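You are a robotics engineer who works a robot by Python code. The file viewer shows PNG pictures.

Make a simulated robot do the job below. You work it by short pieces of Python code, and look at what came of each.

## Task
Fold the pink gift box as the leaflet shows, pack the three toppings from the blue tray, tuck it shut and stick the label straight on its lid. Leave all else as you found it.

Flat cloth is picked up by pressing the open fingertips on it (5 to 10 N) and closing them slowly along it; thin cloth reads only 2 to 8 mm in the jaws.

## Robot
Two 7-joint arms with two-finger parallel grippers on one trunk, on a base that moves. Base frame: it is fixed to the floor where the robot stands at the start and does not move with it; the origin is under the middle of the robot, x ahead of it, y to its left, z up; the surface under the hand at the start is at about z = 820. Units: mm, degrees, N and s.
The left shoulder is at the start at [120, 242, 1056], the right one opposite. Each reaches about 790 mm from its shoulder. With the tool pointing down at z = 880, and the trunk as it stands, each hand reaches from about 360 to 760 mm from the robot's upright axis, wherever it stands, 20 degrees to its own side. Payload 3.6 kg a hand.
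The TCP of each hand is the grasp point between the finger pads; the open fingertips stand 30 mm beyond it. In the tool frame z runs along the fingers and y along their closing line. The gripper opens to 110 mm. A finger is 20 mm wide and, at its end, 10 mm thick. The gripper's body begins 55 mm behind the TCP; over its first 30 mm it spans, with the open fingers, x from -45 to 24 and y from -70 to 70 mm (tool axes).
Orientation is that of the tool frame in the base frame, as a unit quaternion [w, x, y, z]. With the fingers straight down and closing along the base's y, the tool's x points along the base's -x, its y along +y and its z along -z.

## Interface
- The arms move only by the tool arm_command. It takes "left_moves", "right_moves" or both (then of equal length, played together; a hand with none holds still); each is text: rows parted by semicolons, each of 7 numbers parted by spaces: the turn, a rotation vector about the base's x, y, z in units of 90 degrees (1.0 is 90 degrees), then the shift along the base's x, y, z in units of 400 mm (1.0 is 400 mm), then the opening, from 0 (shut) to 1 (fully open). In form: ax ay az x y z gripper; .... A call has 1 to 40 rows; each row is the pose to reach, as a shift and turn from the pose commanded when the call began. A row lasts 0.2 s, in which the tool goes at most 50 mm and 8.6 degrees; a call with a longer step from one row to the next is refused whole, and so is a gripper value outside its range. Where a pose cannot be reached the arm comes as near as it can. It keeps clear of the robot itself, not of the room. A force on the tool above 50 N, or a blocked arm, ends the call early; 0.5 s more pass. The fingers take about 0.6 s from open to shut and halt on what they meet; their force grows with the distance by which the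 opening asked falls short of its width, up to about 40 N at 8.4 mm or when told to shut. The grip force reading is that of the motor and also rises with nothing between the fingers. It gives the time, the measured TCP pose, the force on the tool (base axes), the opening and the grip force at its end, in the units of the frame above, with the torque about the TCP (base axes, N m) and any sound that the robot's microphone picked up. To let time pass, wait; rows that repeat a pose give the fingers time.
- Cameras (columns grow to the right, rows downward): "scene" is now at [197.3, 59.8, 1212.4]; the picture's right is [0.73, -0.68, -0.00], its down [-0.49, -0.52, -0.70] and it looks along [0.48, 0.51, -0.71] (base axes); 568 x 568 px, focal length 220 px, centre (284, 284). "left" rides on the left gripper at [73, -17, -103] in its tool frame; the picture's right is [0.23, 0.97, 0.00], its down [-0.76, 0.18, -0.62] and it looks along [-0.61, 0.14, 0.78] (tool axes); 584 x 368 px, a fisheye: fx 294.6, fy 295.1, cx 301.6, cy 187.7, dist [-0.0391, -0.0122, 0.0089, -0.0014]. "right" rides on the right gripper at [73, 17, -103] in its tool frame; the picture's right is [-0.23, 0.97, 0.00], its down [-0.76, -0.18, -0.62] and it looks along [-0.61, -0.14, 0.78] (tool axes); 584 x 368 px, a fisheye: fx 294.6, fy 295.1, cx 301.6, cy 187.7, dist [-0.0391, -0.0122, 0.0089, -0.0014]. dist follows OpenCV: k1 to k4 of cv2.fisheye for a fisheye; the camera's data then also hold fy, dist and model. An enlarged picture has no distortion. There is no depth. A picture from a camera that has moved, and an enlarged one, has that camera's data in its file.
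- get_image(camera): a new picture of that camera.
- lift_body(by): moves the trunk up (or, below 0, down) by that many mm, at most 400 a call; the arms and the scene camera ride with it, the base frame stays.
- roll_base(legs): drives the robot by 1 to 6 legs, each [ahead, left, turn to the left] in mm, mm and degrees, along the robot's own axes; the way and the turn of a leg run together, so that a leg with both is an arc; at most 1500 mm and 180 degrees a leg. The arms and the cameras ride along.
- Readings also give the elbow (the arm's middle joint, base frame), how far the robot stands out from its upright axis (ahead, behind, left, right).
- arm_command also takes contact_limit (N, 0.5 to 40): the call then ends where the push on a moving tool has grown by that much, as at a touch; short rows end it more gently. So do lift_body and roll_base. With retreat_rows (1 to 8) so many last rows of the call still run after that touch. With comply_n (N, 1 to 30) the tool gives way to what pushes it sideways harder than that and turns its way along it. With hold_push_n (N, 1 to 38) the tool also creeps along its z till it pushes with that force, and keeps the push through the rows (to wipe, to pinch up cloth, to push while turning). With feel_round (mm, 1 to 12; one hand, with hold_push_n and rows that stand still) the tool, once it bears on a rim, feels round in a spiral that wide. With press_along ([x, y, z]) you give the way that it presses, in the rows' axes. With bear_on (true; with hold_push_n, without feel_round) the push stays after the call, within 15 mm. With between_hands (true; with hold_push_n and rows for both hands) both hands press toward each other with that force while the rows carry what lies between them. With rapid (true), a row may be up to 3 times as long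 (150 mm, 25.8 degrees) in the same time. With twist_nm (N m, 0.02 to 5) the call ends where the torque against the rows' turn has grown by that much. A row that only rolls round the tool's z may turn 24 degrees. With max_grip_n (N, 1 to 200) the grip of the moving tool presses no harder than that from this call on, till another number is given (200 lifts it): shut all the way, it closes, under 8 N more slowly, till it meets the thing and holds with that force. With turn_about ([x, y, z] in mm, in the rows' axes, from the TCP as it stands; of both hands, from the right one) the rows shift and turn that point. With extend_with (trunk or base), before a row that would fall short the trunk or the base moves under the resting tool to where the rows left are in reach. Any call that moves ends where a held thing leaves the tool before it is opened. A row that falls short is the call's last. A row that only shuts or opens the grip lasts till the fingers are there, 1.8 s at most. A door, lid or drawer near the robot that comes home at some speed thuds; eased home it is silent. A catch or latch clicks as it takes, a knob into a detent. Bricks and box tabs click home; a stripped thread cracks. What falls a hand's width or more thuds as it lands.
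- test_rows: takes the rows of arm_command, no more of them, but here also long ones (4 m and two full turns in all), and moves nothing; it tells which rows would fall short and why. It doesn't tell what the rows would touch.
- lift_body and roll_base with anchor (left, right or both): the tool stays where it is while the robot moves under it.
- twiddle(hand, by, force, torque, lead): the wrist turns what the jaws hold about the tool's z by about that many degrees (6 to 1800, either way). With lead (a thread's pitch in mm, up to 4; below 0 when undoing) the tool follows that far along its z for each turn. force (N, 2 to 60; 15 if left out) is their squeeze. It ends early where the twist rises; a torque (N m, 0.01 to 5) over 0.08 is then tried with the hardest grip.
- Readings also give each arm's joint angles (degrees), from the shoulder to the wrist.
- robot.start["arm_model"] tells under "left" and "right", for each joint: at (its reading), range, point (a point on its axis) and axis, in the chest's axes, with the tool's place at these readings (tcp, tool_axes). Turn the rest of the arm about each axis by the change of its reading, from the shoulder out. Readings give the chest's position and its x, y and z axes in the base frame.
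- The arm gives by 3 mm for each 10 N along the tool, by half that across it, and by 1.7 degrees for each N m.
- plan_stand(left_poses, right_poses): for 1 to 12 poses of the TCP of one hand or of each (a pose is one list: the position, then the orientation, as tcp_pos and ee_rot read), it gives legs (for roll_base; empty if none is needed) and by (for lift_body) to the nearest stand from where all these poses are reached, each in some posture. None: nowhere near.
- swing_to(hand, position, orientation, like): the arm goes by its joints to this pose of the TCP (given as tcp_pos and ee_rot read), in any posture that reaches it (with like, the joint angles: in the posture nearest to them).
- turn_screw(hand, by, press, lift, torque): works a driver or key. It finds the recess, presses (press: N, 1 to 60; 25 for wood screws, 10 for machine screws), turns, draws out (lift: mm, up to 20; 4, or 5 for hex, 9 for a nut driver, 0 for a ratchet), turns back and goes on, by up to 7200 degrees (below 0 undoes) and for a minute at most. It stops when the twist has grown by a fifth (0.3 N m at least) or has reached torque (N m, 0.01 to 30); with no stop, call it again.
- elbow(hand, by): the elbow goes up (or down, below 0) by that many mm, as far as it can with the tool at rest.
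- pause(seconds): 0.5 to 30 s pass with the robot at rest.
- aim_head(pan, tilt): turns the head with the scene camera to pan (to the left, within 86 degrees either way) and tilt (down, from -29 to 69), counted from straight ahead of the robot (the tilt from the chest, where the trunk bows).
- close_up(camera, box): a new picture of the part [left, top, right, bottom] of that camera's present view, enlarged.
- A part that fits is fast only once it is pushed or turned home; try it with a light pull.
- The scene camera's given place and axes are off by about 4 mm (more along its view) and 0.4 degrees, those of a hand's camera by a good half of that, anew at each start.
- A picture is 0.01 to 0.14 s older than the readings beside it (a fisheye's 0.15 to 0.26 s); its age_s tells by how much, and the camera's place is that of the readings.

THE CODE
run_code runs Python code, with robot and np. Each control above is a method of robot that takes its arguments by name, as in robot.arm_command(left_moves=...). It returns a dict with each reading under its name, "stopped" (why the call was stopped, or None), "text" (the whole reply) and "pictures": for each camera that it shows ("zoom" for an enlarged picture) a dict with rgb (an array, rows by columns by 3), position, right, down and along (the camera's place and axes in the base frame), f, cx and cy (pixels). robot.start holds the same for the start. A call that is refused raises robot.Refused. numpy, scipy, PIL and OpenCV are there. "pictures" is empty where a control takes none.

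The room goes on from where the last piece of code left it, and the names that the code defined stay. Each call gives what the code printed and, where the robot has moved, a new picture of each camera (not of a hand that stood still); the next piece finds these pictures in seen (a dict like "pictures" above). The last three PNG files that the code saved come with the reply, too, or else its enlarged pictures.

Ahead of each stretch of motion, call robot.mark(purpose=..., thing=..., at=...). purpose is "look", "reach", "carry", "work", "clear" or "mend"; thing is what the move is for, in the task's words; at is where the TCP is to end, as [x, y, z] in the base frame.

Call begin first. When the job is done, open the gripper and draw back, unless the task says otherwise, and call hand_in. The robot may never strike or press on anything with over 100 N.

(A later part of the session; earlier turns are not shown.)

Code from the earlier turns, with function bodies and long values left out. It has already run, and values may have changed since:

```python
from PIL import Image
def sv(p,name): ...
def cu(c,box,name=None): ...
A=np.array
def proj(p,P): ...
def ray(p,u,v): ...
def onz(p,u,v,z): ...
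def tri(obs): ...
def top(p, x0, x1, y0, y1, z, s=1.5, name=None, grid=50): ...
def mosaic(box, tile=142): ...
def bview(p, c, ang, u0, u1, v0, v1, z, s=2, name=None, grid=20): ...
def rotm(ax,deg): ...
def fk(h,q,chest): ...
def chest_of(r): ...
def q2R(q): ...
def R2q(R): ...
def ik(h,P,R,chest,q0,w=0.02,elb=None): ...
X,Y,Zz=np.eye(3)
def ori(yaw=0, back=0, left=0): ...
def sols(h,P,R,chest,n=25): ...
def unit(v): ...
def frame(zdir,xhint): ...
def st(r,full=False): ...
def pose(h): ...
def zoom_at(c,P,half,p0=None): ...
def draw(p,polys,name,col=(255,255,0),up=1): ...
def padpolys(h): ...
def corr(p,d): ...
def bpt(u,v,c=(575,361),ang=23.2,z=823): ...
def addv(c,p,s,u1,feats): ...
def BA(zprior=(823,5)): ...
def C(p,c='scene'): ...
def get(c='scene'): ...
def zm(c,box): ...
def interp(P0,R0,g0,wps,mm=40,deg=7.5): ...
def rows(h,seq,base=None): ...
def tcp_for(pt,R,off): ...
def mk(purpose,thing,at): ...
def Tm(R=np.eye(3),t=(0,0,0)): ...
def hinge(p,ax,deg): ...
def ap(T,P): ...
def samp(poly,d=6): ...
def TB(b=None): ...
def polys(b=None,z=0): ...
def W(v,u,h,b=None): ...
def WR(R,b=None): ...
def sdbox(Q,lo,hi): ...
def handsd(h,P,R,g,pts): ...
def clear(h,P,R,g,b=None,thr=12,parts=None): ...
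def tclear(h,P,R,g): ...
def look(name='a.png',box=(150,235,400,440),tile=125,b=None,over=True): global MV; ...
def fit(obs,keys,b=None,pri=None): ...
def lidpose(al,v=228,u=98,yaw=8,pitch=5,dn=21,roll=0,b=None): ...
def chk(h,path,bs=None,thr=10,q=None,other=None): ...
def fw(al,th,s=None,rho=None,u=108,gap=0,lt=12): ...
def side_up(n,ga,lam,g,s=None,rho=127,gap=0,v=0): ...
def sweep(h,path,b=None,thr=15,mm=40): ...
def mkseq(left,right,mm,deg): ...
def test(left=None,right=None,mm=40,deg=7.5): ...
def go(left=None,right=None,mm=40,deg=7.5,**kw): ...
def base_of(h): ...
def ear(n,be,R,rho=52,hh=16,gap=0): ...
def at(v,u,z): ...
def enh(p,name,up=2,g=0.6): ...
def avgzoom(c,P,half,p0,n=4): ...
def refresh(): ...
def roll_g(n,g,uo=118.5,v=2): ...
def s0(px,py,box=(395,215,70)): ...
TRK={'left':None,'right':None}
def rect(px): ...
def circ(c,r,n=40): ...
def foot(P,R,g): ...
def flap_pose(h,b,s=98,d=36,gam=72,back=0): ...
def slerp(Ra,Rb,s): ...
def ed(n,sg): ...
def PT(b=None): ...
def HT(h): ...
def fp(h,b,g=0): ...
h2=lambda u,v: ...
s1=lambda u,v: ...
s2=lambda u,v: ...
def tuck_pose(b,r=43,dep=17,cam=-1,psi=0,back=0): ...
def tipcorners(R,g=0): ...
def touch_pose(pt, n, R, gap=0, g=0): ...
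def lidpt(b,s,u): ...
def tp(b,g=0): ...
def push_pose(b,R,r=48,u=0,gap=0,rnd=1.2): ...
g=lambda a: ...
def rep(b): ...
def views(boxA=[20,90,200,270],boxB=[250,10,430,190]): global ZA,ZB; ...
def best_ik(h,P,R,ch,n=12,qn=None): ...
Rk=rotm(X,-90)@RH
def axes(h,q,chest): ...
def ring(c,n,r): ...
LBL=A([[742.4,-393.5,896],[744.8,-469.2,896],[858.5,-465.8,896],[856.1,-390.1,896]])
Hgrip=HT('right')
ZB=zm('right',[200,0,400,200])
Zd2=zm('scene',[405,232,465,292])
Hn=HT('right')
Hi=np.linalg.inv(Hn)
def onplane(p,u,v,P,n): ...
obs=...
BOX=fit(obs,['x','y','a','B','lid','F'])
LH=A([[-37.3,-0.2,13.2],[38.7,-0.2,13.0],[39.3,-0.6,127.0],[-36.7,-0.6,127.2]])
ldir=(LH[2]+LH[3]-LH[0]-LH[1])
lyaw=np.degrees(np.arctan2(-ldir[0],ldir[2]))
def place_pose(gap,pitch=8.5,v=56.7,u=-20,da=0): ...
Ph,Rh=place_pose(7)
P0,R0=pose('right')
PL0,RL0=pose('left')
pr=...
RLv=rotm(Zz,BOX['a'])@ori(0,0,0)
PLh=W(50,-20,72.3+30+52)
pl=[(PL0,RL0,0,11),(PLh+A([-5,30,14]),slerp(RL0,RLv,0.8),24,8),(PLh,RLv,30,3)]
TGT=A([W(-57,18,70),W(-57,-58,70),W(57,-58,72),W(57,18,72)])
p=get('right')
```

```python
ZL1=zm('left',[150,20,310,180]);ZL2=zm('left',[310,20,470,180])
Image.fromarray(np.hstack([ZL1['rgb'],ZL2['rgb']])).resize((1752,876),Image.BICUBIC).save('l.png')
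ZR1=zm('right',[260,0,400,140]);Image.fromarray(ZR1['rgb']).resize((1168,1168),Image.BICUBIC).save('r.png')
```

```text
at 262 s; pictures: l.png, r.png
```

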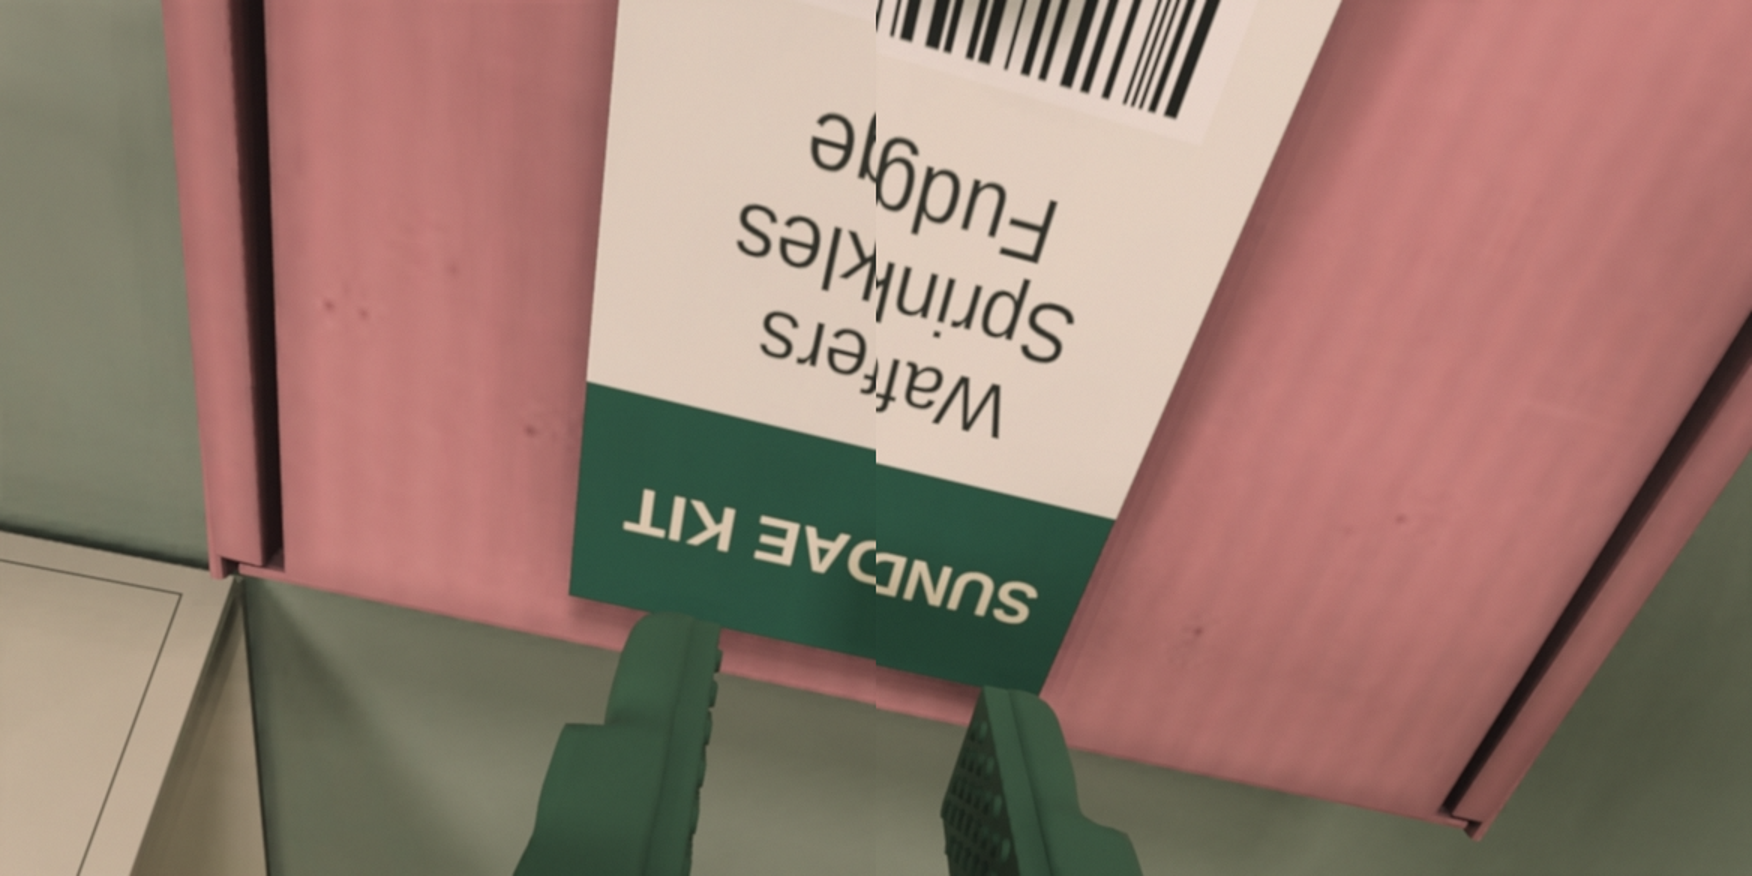

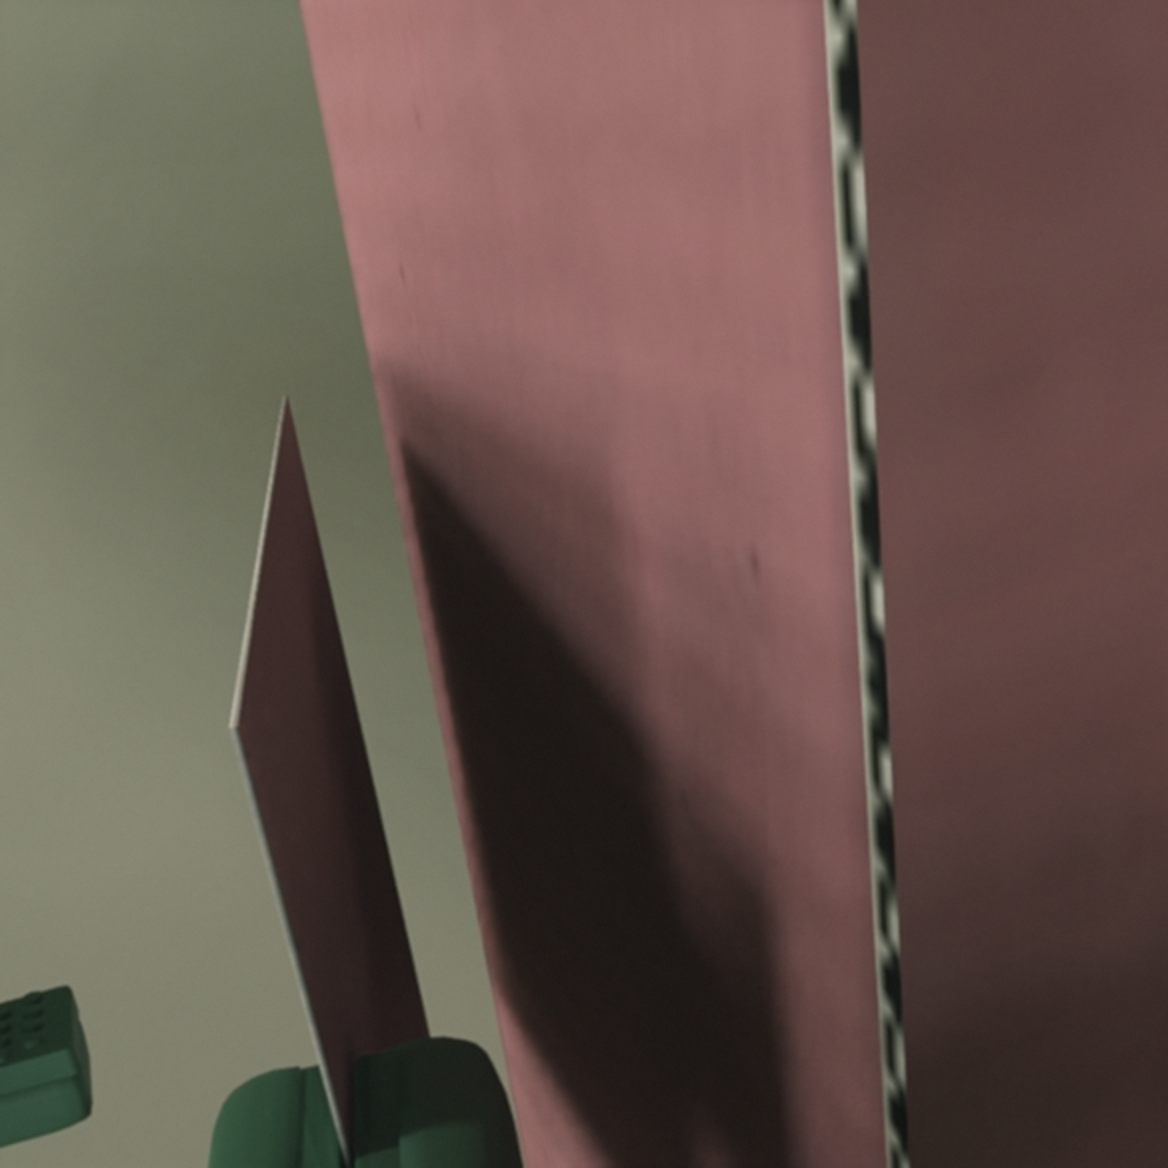

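```python
l1=lambda u,v:(ZL1,u/1.5,v/1.5);l2=lambda u,v:(ZL2,(u-876)/1.5,v/1.5)
Ti=np.linalg.inv(TB())
S={}
for nm,o in {'far R':[(MV,765,196),l1(570,595),(ZR1,*h2(287,398))],'far L':[(MV,463,202),l2(1038,700)],'hdr R':[(MV,747,272),l1(587,381)],'hdr L':[(MV,432,278),l2(1116,520)],'near R':[(MV,701,486),(ZR1,*h2(234,728))],
 'SR back':[(MV,993,188),l1(217,577)],'SL back':[(MV,105,203),l2(1478,837)],'spot':[(MV,895,312),l1(364,314)],'spot2':[(MV,354,272),l2(1198,632)]}.items():
    Xp,e=tri(o);S[nm]=ap(Ti,Xp);print(nm,np.round(S[nm],1),np.round(e,1))
print('by hand',np.round(ap(Ti@HT('right'),LH),1))
print('angle label far edge',np.degrees(np.arctan2(-(S['far L']-S['far R'])[0],(S['far L']-S['far R'])[1])),'box',np.degrees(np.arctan2(-(S['SL back']-S['SR back'])[0],(S['SL back']-S['SR back'])[1])),'label side',np.degrees(np.arctan2((S['far R']-S['near R'])[1],(S['far R']-S['near R'])[0])))
# gap under the far edge from the right camera: lid back edge ray on plane v=73
n=TB()[:3,0]
for uv in((378,380),(500,1000)): print(np.round(ap(Ti,onplane(ZR1,*h2(*uv),W(73,0,0),n)),1))
print(np.round(ap(Ti,onplane(ZR1,*h2(287,398),W(57,0,0),n)),1),np.round(ap(Ti,onplane(ZR1,*h2(428,1035),W(57,0,0),n)),1))
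for uv in((826,10),(885,1160)): print('front wall top',np.round(ap(Ti,onplane(ZR1,*h2(*uv),W(-79.5,0,0),n)),1))
```

```text
far R [ 58.8 -57.7  83.6] [1.1 0.9 1.8]
far L [61.2 17.8 80.5] [0.6 0.6]
hdr R [ 26.  -58.4  87.5] [0.4 0.4]
hdr L [27.  17.6 85.8] [0.5 0.5]
near R [-54.  -56.8  99.3] [1.2 1.2]
SR back [  74.7 -115.7   71.3] [0.1 0.1]
SL back [ 76.6 117.2  68.8] [0.1 0.1]
spot [ 29.4 -92.6  70.2] [0.2 0.2]
spot2 [47.8 44.7 69. ] [0.6 0.6]
by hand [[-54.8  17.8  98.3]
 [-55.  -58.2  98.5]
 [ 57.9 -58.7  82.7]
 [ 58.1  17.3  82.5]]
angle label far edge -1.806021349850844 box -0.4712823621999035 label side -0.4464656863548109
[ 73.  -53.2  72.1]
[73.  23.8 72.1]
[ 57.  -56.1  83.8] [57.  18.4 84.1]
front wall top [-79.5 -81.8  70.7]
front wall top [-79.5 -31.3  71.2]
at 262 s; pictures: none, as the robot has not moved
```

```python
TRK['left']=TRK['right']=None
P0,R0=pose('right');PL0,RL0=pose('left')
far=ap(HT('right'),(LH[2]+LH[3])/2)
R1=rotm(Zz,0.15)@rotm(Y,0.7)@R0
P1=far+A([-1.8,0.5,-11.3])-R1@((LH[2]+LH[3])/2)
PL1=W(50,-19.5,112)
mk('carry','label',P1)
r=go(left=[(PL1+A([0,0,12]),RLv,30,2),(PL1,RLv,30,2)],right=[(P1+A([0,0,3]),R1,0,2),(P1,R1,0,2)])
print(np.round(ap(Ti@HT('right'),LH),1))
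ZR1=zm('right',[230,0,400,170]);Image.fromarray(ZR1['rgb']).resize((1168,1168),Image.BICUBIC).save('r.png')
look('a.png',(175,268,285,350),tile=55,over=False);draw(MV,[TGT],'a.png')
```

```text
time_s: 262.9 | left_tcp_pos: [632.0, 182.4, 933.0] | left_force: [0.8, -0.4, -0.4] | left_opening: 30.4 | left_gripper_force: 0.1 | left_joint angles: [102.5, 16.8, -88.4, 61.5, 125.7, -111.7, 82.0] | right_tcp_pos: [509.4, 183.1, 911.9] | right_force: [-0.4, -0.7, 1.8] | right_opening: 0.0 | right_gripper_force: 37.0 | right_joint angles: [39.6, -13.1, -67.8, 91.9, -24.8, -95.5, 3.4] | stops so far: 1, the hardest at 87 N
    left off [ 3.4 -1.1 -1.4] 0.0
    right off [ 0.3  1.1 -0.8] 0.1
[[-56.1  19.2  87.6]
 [-56.2 -56.8  87.7]
 [ 56.4 -57.3  70.4]
 [ 56.5  18.7  70.3]]
at 263 s; pictures: scene, right, left, r.png, a.png
```

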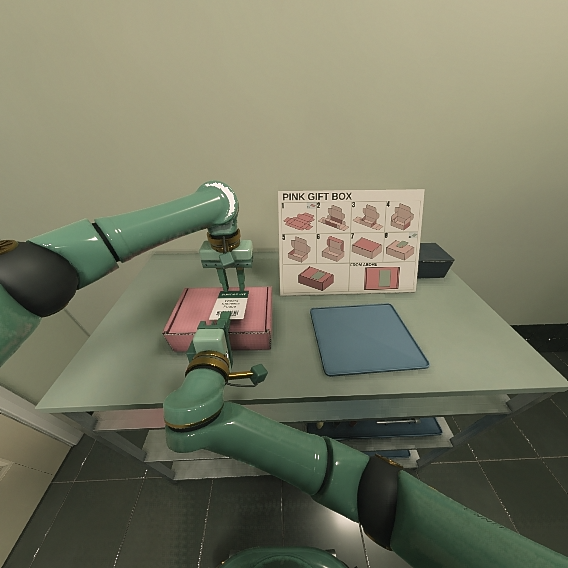

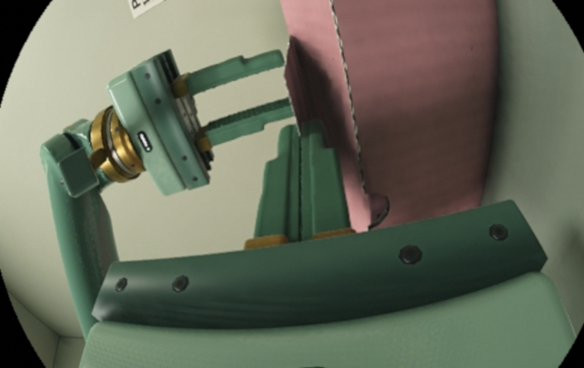

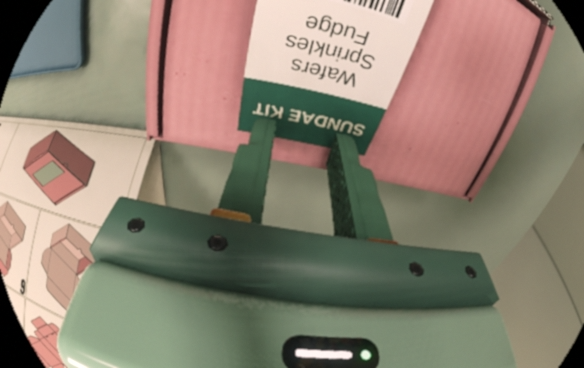

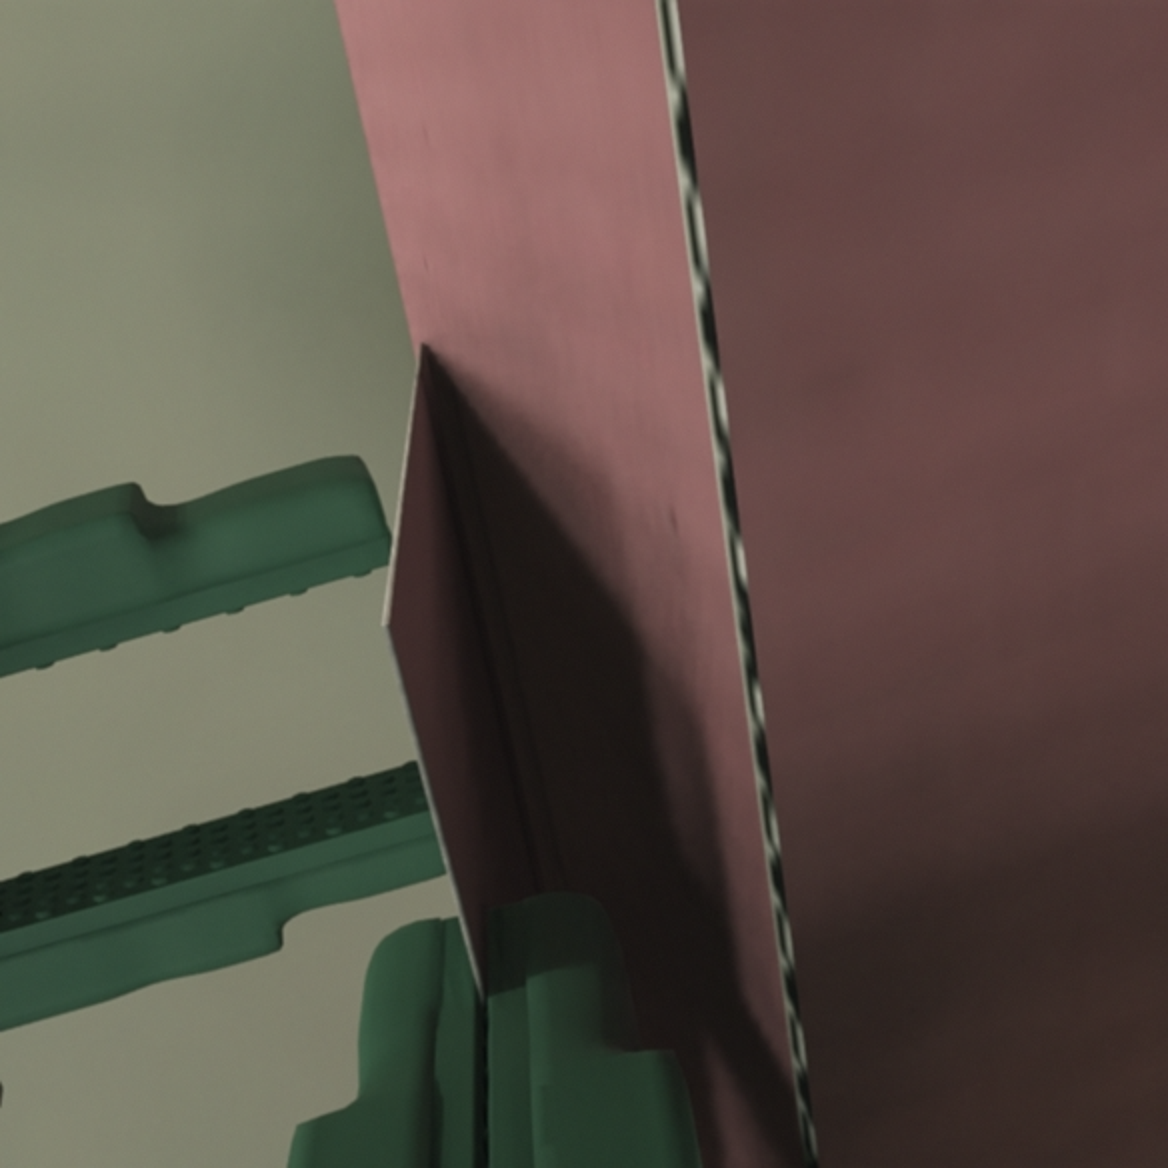

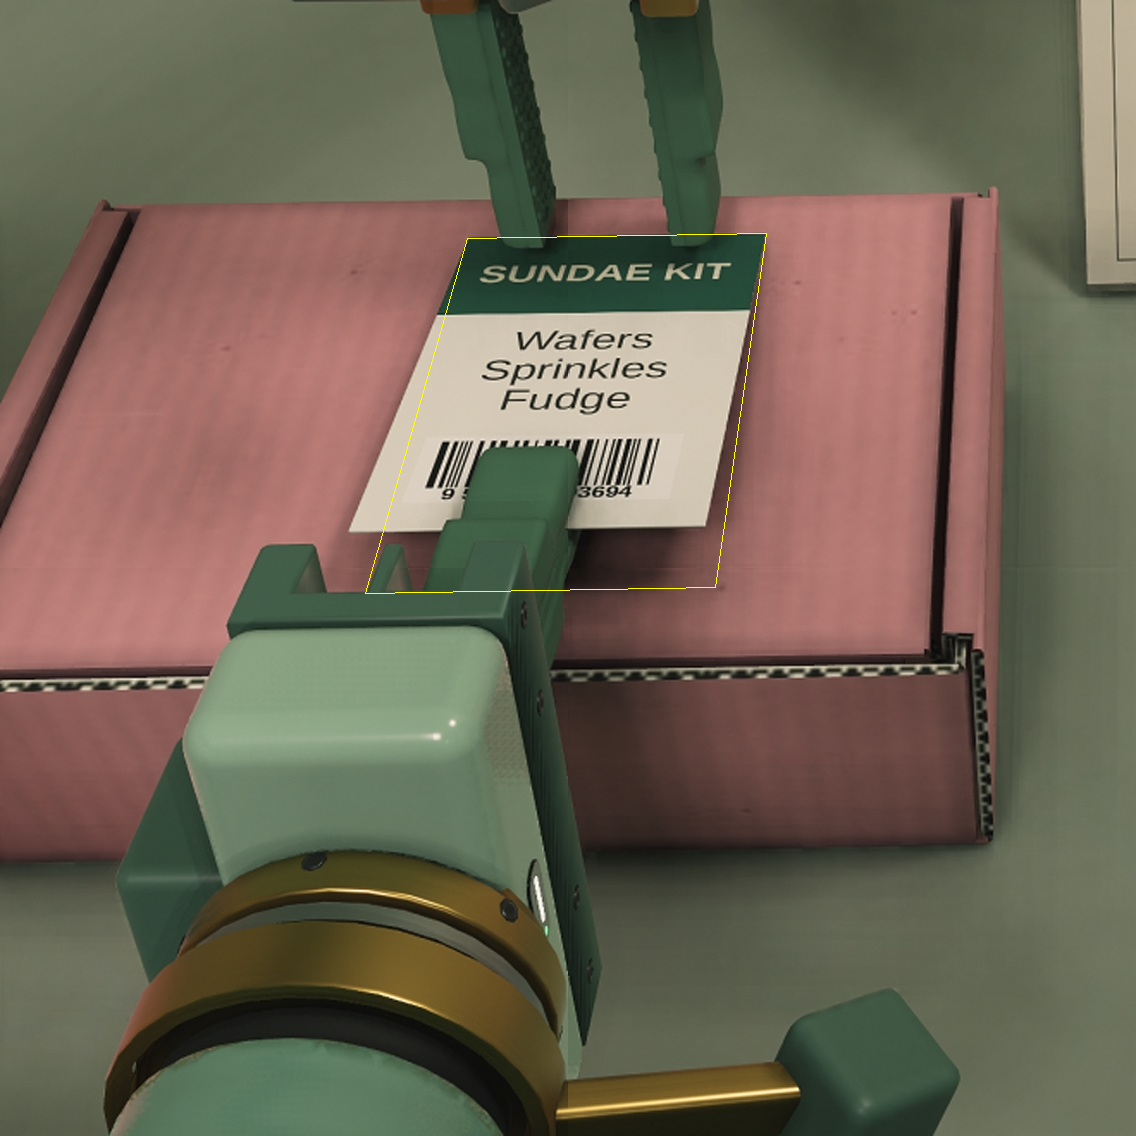

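```python
TRK['left']=TRK['right']=None
PL0,RL0=pose('left')
mk('work','label',PL0+A([-2,0,-7]))
r=go(left=[(PL0+A([-2,0,-3]),RL0,30,1),(PL0+A([-2,0,-3]),RL0,30,5)],hold_push_n=5,bear_on=True)
P0,R0=pose('right')
P1=P0-R0[:,2]*30+A([0,0,0.5])
mk('clear','label',P1)
r=go(right=[(P0+A([0,0,0.5]),R0,5,2),(P1,R0,5,3)])
look('a.png',(175,268,285,350),tile=55,over=False);draw(MV,[TGT],'a.png')
ZR1=zm('right',[230,0,400,170]);Image.fromarray(ZR1['rgb']).resize((1168,1168),Image.BICUBIC).save('r.png')
```

```text
time_s: 264.2 | left_tcp_pos: [627.6, 182.1, 926.1] | left_force: [1.2, 0.6, 5.4] | left_mean force: [0.67, 0.08, 3.35] | left_still pressing with: 5 | left_opening: 30.4 | left_gripper_force: 0.0 | left_joint angles: [101.8, 17.2, -88.4, 62.4, 124.7, -110.7, 82.1] | right_tcp_pos: [509.4, 183.0, 911.7] | right_force: [-0.2, -0.1, 0.8] | right_mean force: [-0.08, -0.09, 1.67] | right_opening: 0.0 | stops so far: 1, the hardest at 87 N
    left off [-2.4 -0.3 -3.9] 0.0
time_s: 265.7 | left_tcp_pos: [628.1, 182.4, 923.5] | left_force: [-1.1, 0.0, 2.0] | left_still pressing with: 5 | left_opening: 30.4 | right_tcp_pos: [479.0, 183.3, 916.4] | right_force: [-0.1, 0.6, 0.0] | right_opening: 4.2 | right_gripper_force: 0.0 | right_joint angles: [36.5, -13.1, -70.1, 96.4, -25.4, -99.7, 3.3] | stops so far: 1, the hardest at 87 N
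    right off [-0.8  0.8 -0.5] 0.1
at 266 s; pictures: scene, right, left, a.png, r.png
```

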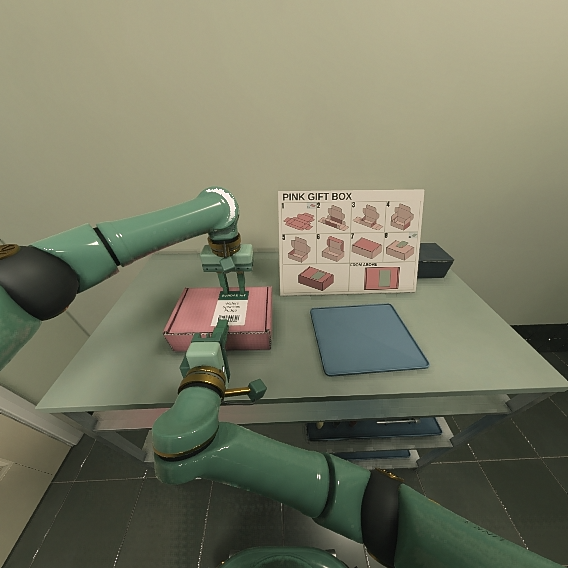

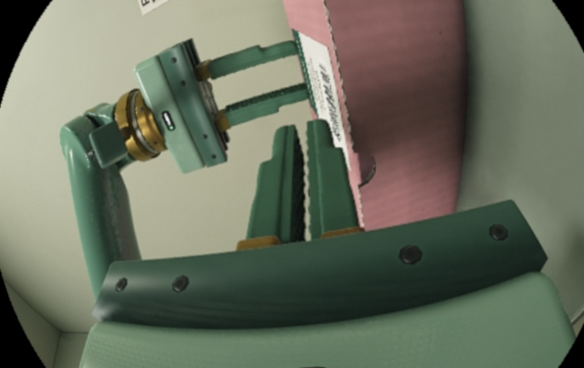

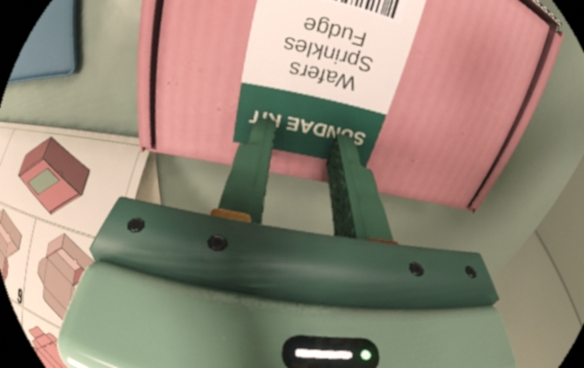

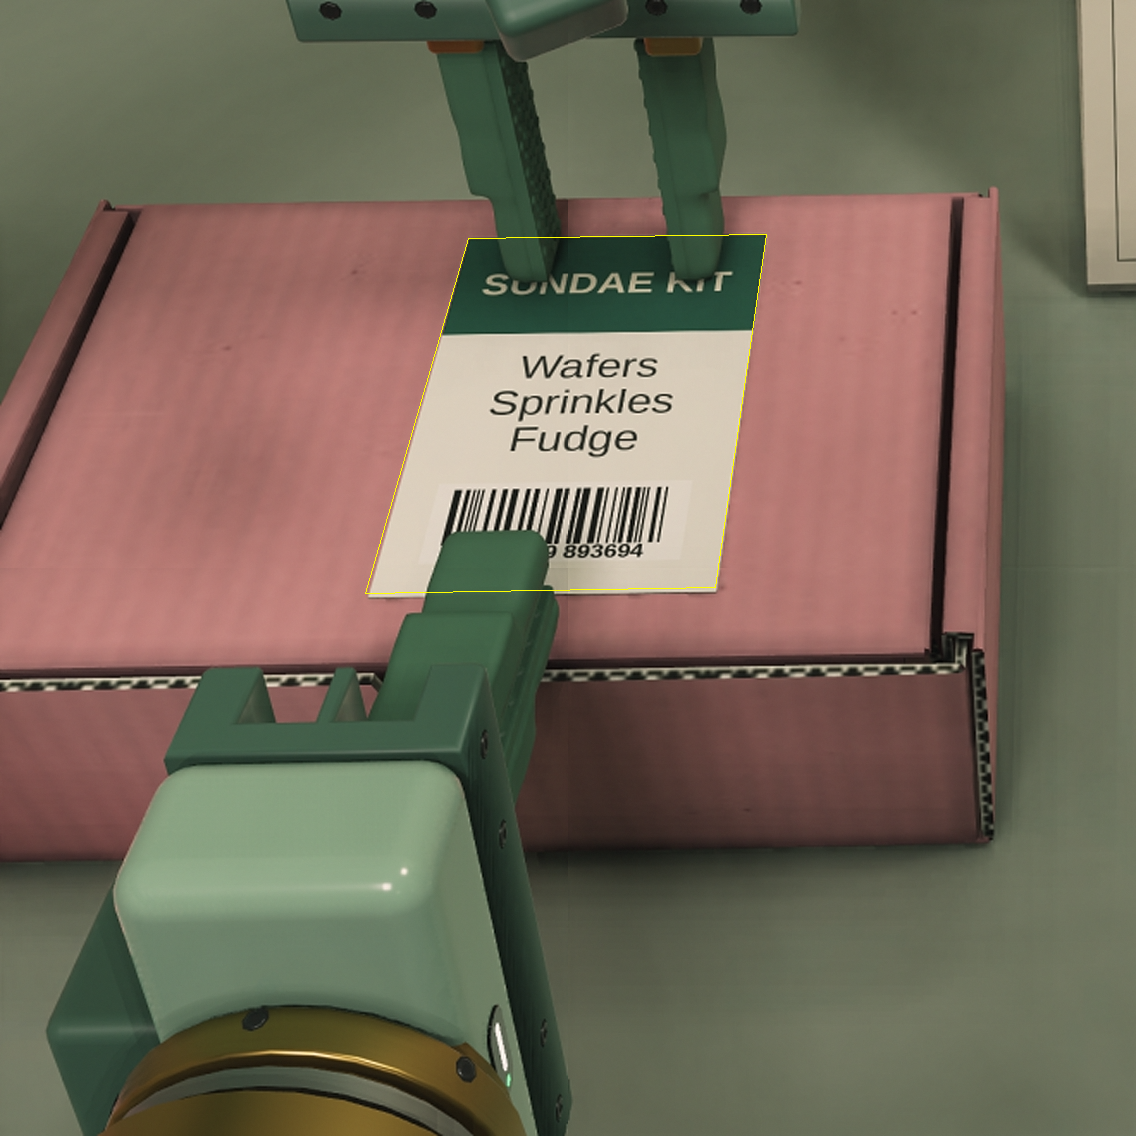

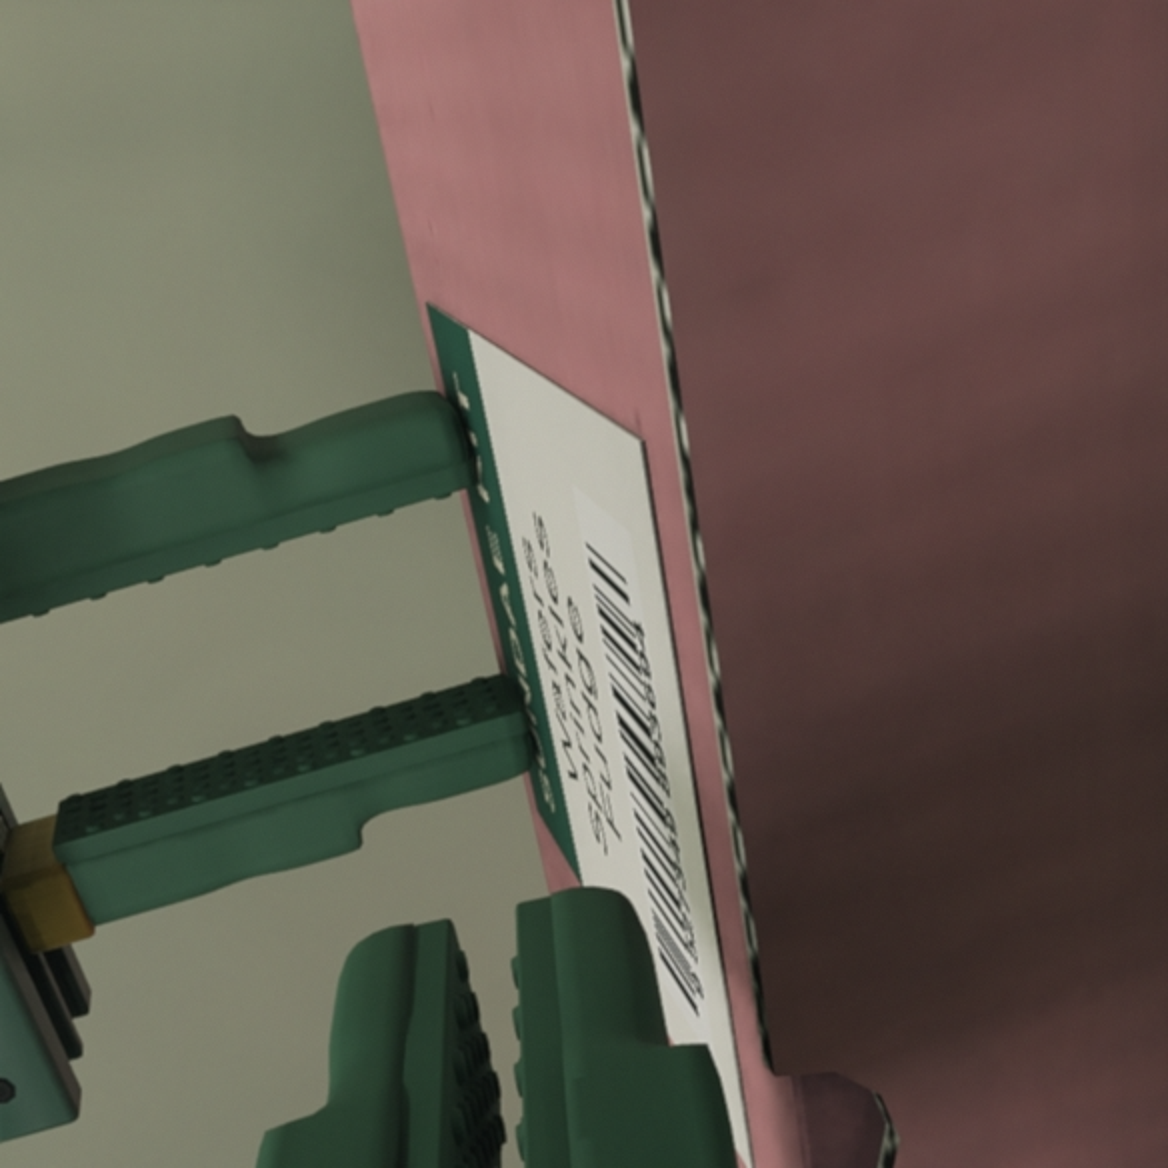

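```python
TRK['right']=None
P0,R0=pose('right')
Pb=W(-84.2,-22,61)-R0[:,2]*30;print(P0,Pb)
pb=[(A([Pb[0]-6,P0[1],P0[2]+1]),R0,5),(Pb+A([-6,0,10]),R0,5),(Pb+A([-2,0,1]),R0,5),(Pb,R0,5)]
t=test(right=pb)
if 'every row' in t:
    mk('reach','pink gift box',Pb)
    r=go(right=pb)
    TRK['left']=None
    PL0,RL0=pose('left')
    dv=TB()[:3,0]
    mk('work','label',PL0-dv*92)
    r=go(left=[(PL0,RL0,30,4),(PL0-dv*12,RL0,30,4)],hold_push_n=10,bear_on=True)
    look('a.png',(175,268,285,350),tile=55,over=False);draw(MV,[TGT],'a.png')
```

```text
[479.  183.3 916.4] [464.79147144 178.60152386 888.09779321]
4 rows: every row is in reach
time_s: 266.9 | left_tcp_pos: [628.1, 182.3, 923.3] | left_force: [-1.9, 0.5, 5.7] | left_still pressing with: 5 | left_opening: 30.4 | right_tcp_pos: [464.9, 176.8, 889.4] | right_force: [1.4, 0.6, -0.4] | right_opening: 4.2 | right_gripper_force: 0.1 | right_joint angles: [36.0, -9.9, -74.4, 96.2, -25.0, -102.0, 9.5] | stops so far: 1, the hardest at 87 N
    right off [ 0.1 -1.8  1.3] 0.2
time_s: 269.0 | left_tcp_pos: [618.6, 181.6, 923.3] | left_force: [5.7, -0.9, 9.0] | left_still pressing with: 10 | left_opening: 30.4 | left_gripper_force: 0.1 | left_joint angles: [101.6, 19.3, -88.8, 67.5, 123.8, -109.6, 84.5] | right_tcp_pos: [461.7, 177.2, 888.7] | right_force: [-2.5, 1.0, 1.5] | right_opening: 4.3 | stops so far: 1, the hardest at 87 N
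    left off [ 2.5 -0.5  0. ] 0.7
at 269 s; pictures: scene, right, left, a.png
```

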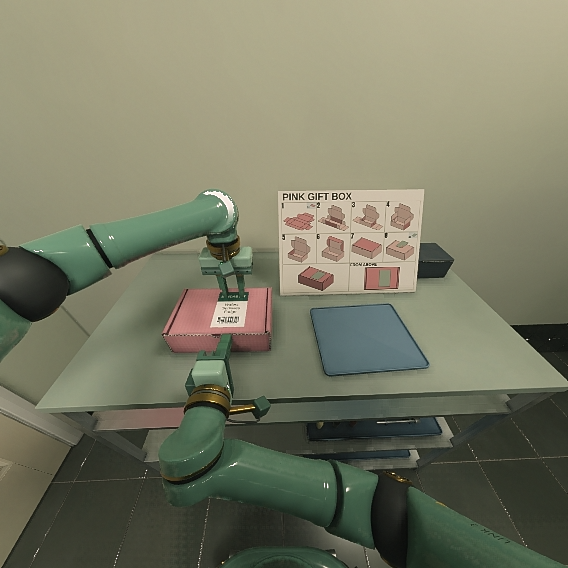

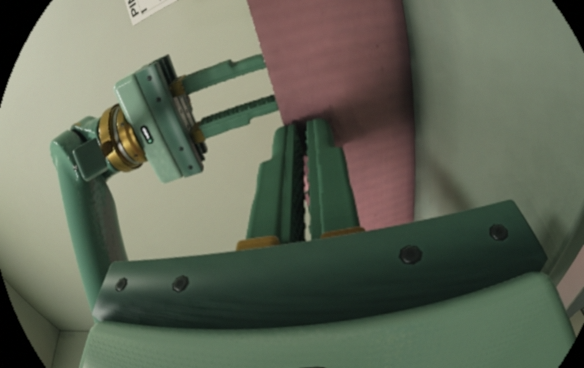

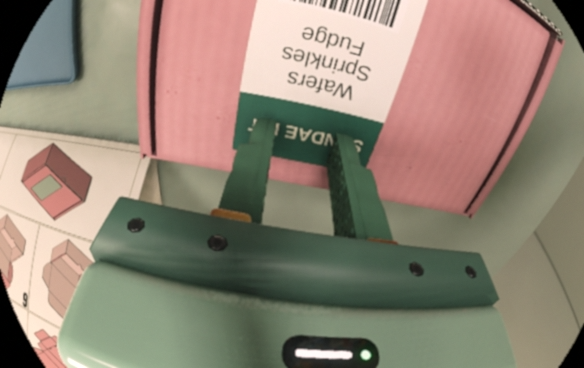

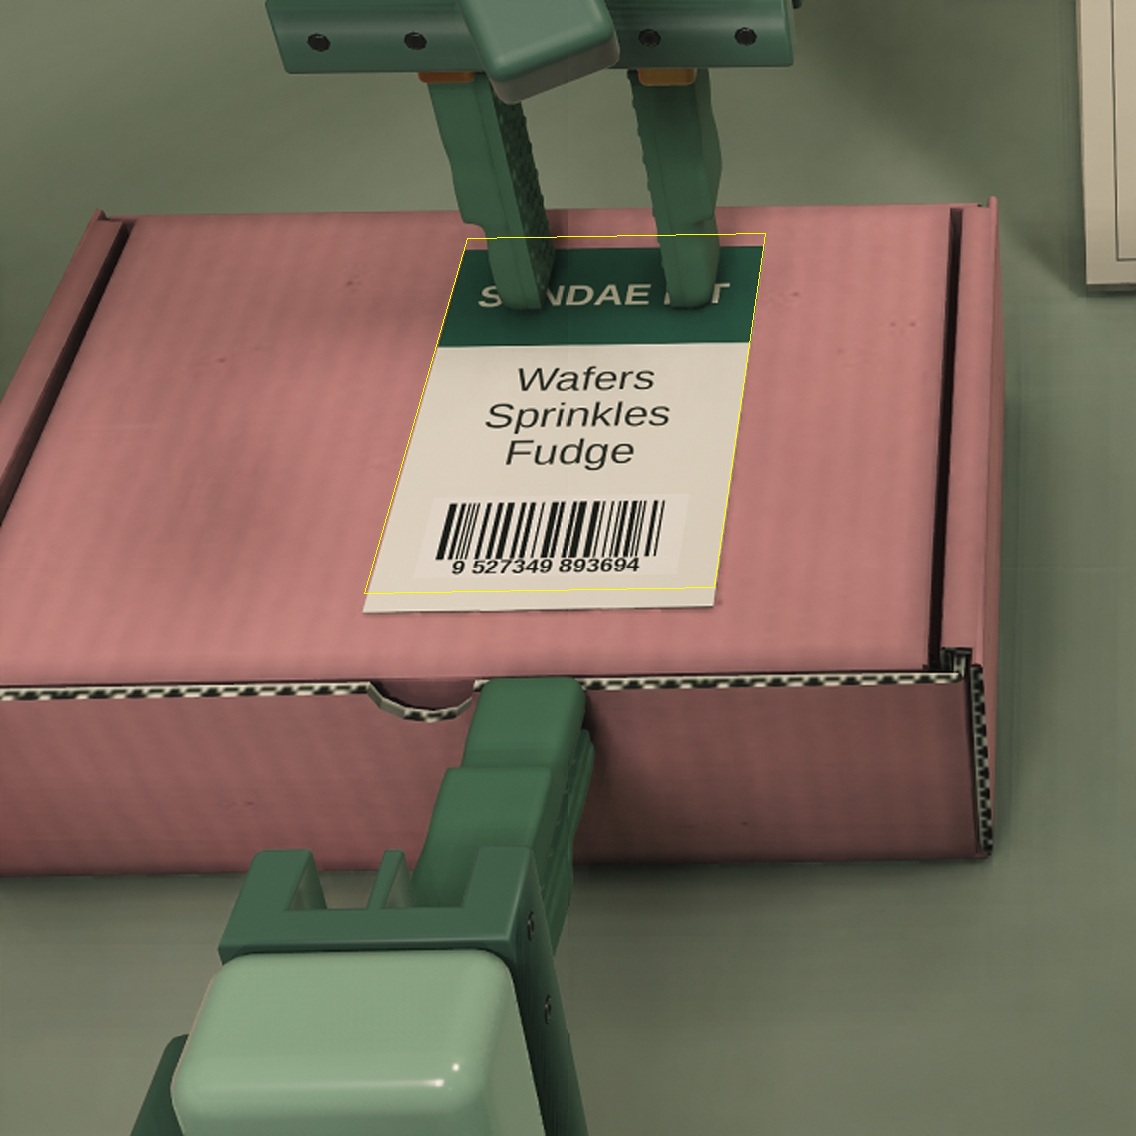

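```python
TRK['left']=None
PL0,RL0=pose('left')
PLe=PL0-dv*90+A([0,0,-2.5])
t=test(left=[(PLe,RL0,30,10)])
if 'every row' in t:
    r=go(left=[(PLe,RL0,30,10),(PLe,RL0,30,1)],hold_push_n=8)
    look('a.png',(160,268,285,360),tile=63,over=False)
```

```text
10 rows: every row is in reach
time_s: 271.4 | left_tcp_pos: [527.3, 180.4, 921.4] | left_force: [4.1, -0.6, 6.3] | left_opening: 30.4 | left_gripper_force: 0.0 | left_joint angles: [103.6, 30.0, -92.4, 96.3, 124.1, -106.5, 101.2] | right_tcp_pos: [462.7, 177.5, 888.6] | right_force: [-3.9, 0.0, 1.3] | right_opening: 4.3 | stops so far: 1, the hardest at 87 N
    left off [-1.3  0.1  0.6] 0.0
at 271 s; pictures: scene, left, a.png
```

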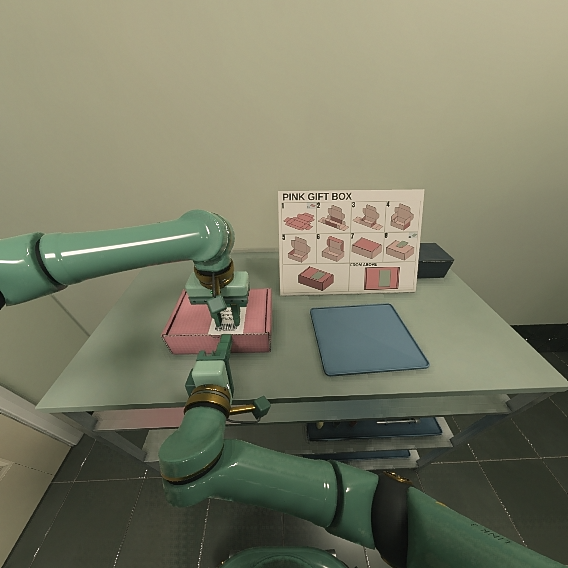

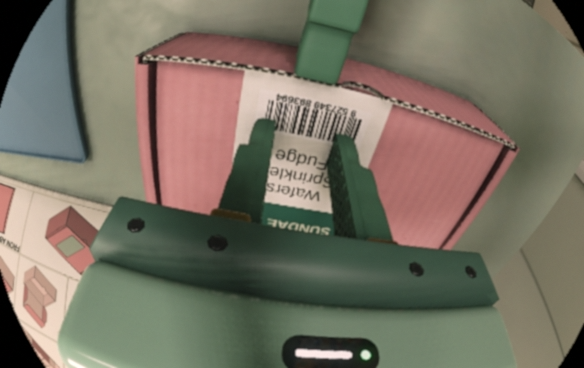

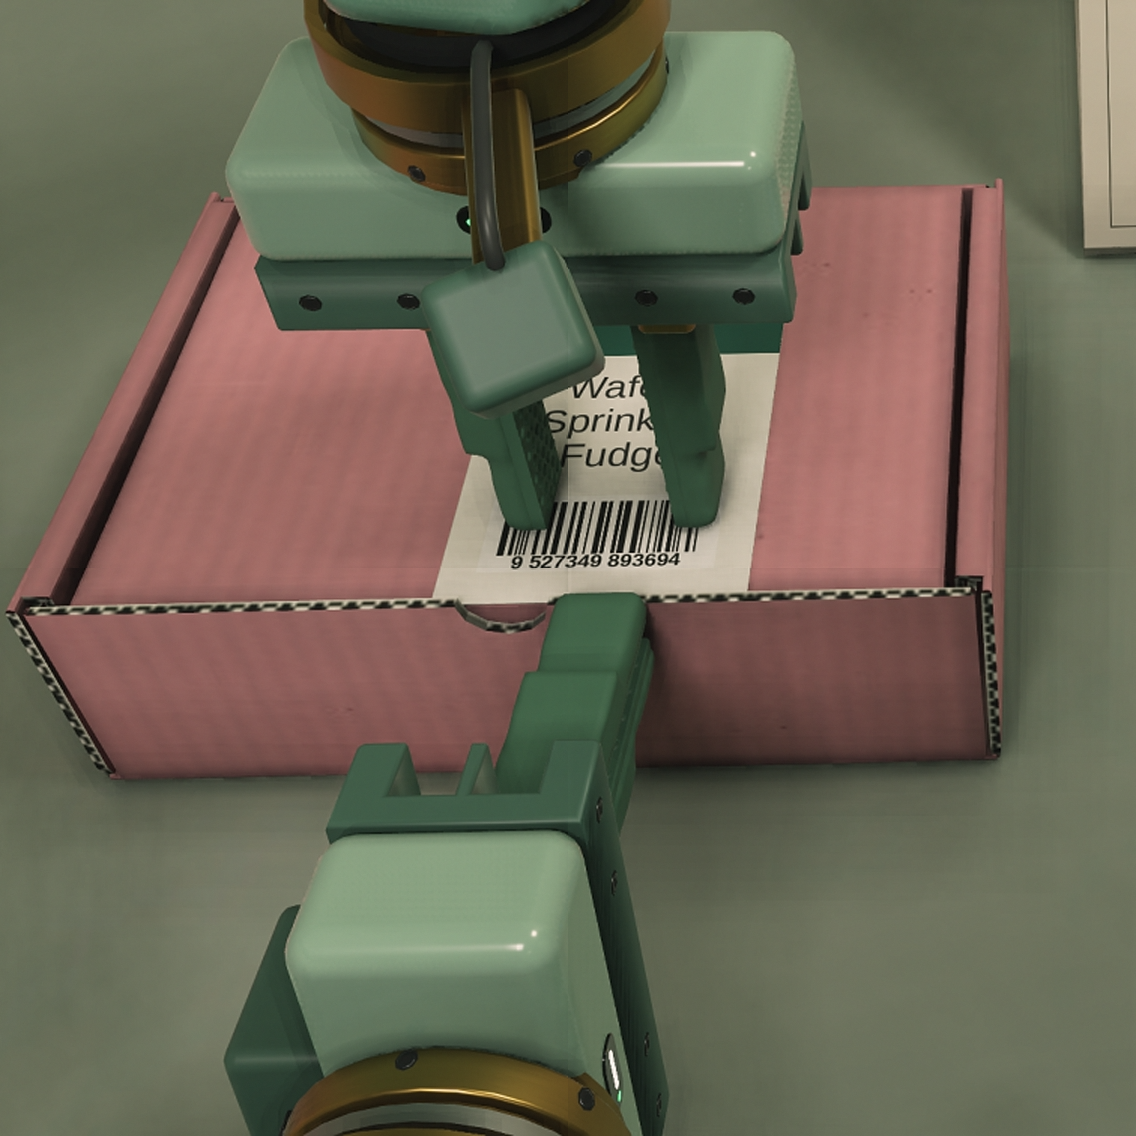

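```python
ZL1=zm('left',[125,30,305,210]);ZL2=zm('left',[300,40,530,270])
Image.fromarray(ZL1['rgb']).resize((1168,1168),Image.BICUBIC).save('l.png');Image.fromarray(ZL2['rgb']).resize((1168,1168),Image.BICUBIC).save('r.png')
look('a.png',(205,295,280,345),tile=38,over=False)
print(r['text'])
```

```text
time_s: 271.4
left_tcp_pos: [527.3, 180.4, 921.4]
left_ee_rot: [0.006, -0.007, 1.0, -0.001]
left_force: [4.1, -0.6, 6.3]
left_ft_torque: [-0.01, -0.22, -0.03]
left_opening: 30.4
left_gripper_force: 0.0
left_joint angles: [103.6, 30.0, -92.4, 96.3, 124.1, -106.5, 101.2]
left_elbow: [383.6, 432.3, 1124.1]
right_tcp_pos: [462.7, 177.5, 888.6]
right_ee_rot: [-0.463, 0.542, -0.533, 0.455]
right_force: [-3.9, 0.0, 1.3]
right_ft_torque: [0.02, -0.03, 0.02]
right_opening: 4.3
right_gripper_force: 0.5
right_joint angles: [35.9, -9.9, -74.5, 96.5, -25.0, -102.1, 9.4]
right_elbow: [225.2, -98.9, 840.9]
left joints allow a turn about the tool's z of: [300.0, -100.0]
trunk travel left (down, up): [-232.0, 531.0]
robot x, y, heading: [-0.4, 59.5, 0.0]
stands out: [579.0, 271.0, 436.0, 304.0]
chest position: [76.2, 60.1, 1119.4]
chest axes: [[0.9767, -0.0024, -0.2147], [0.0025, 1.0, 0.0], [0.2147, -0.0005, 0.9767]]
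head pan, tilt: [0.1, 40.0]
stops so far: 1, the hardest at 87 N
at 271 s; pictures: l.png, r.png, a.png
```

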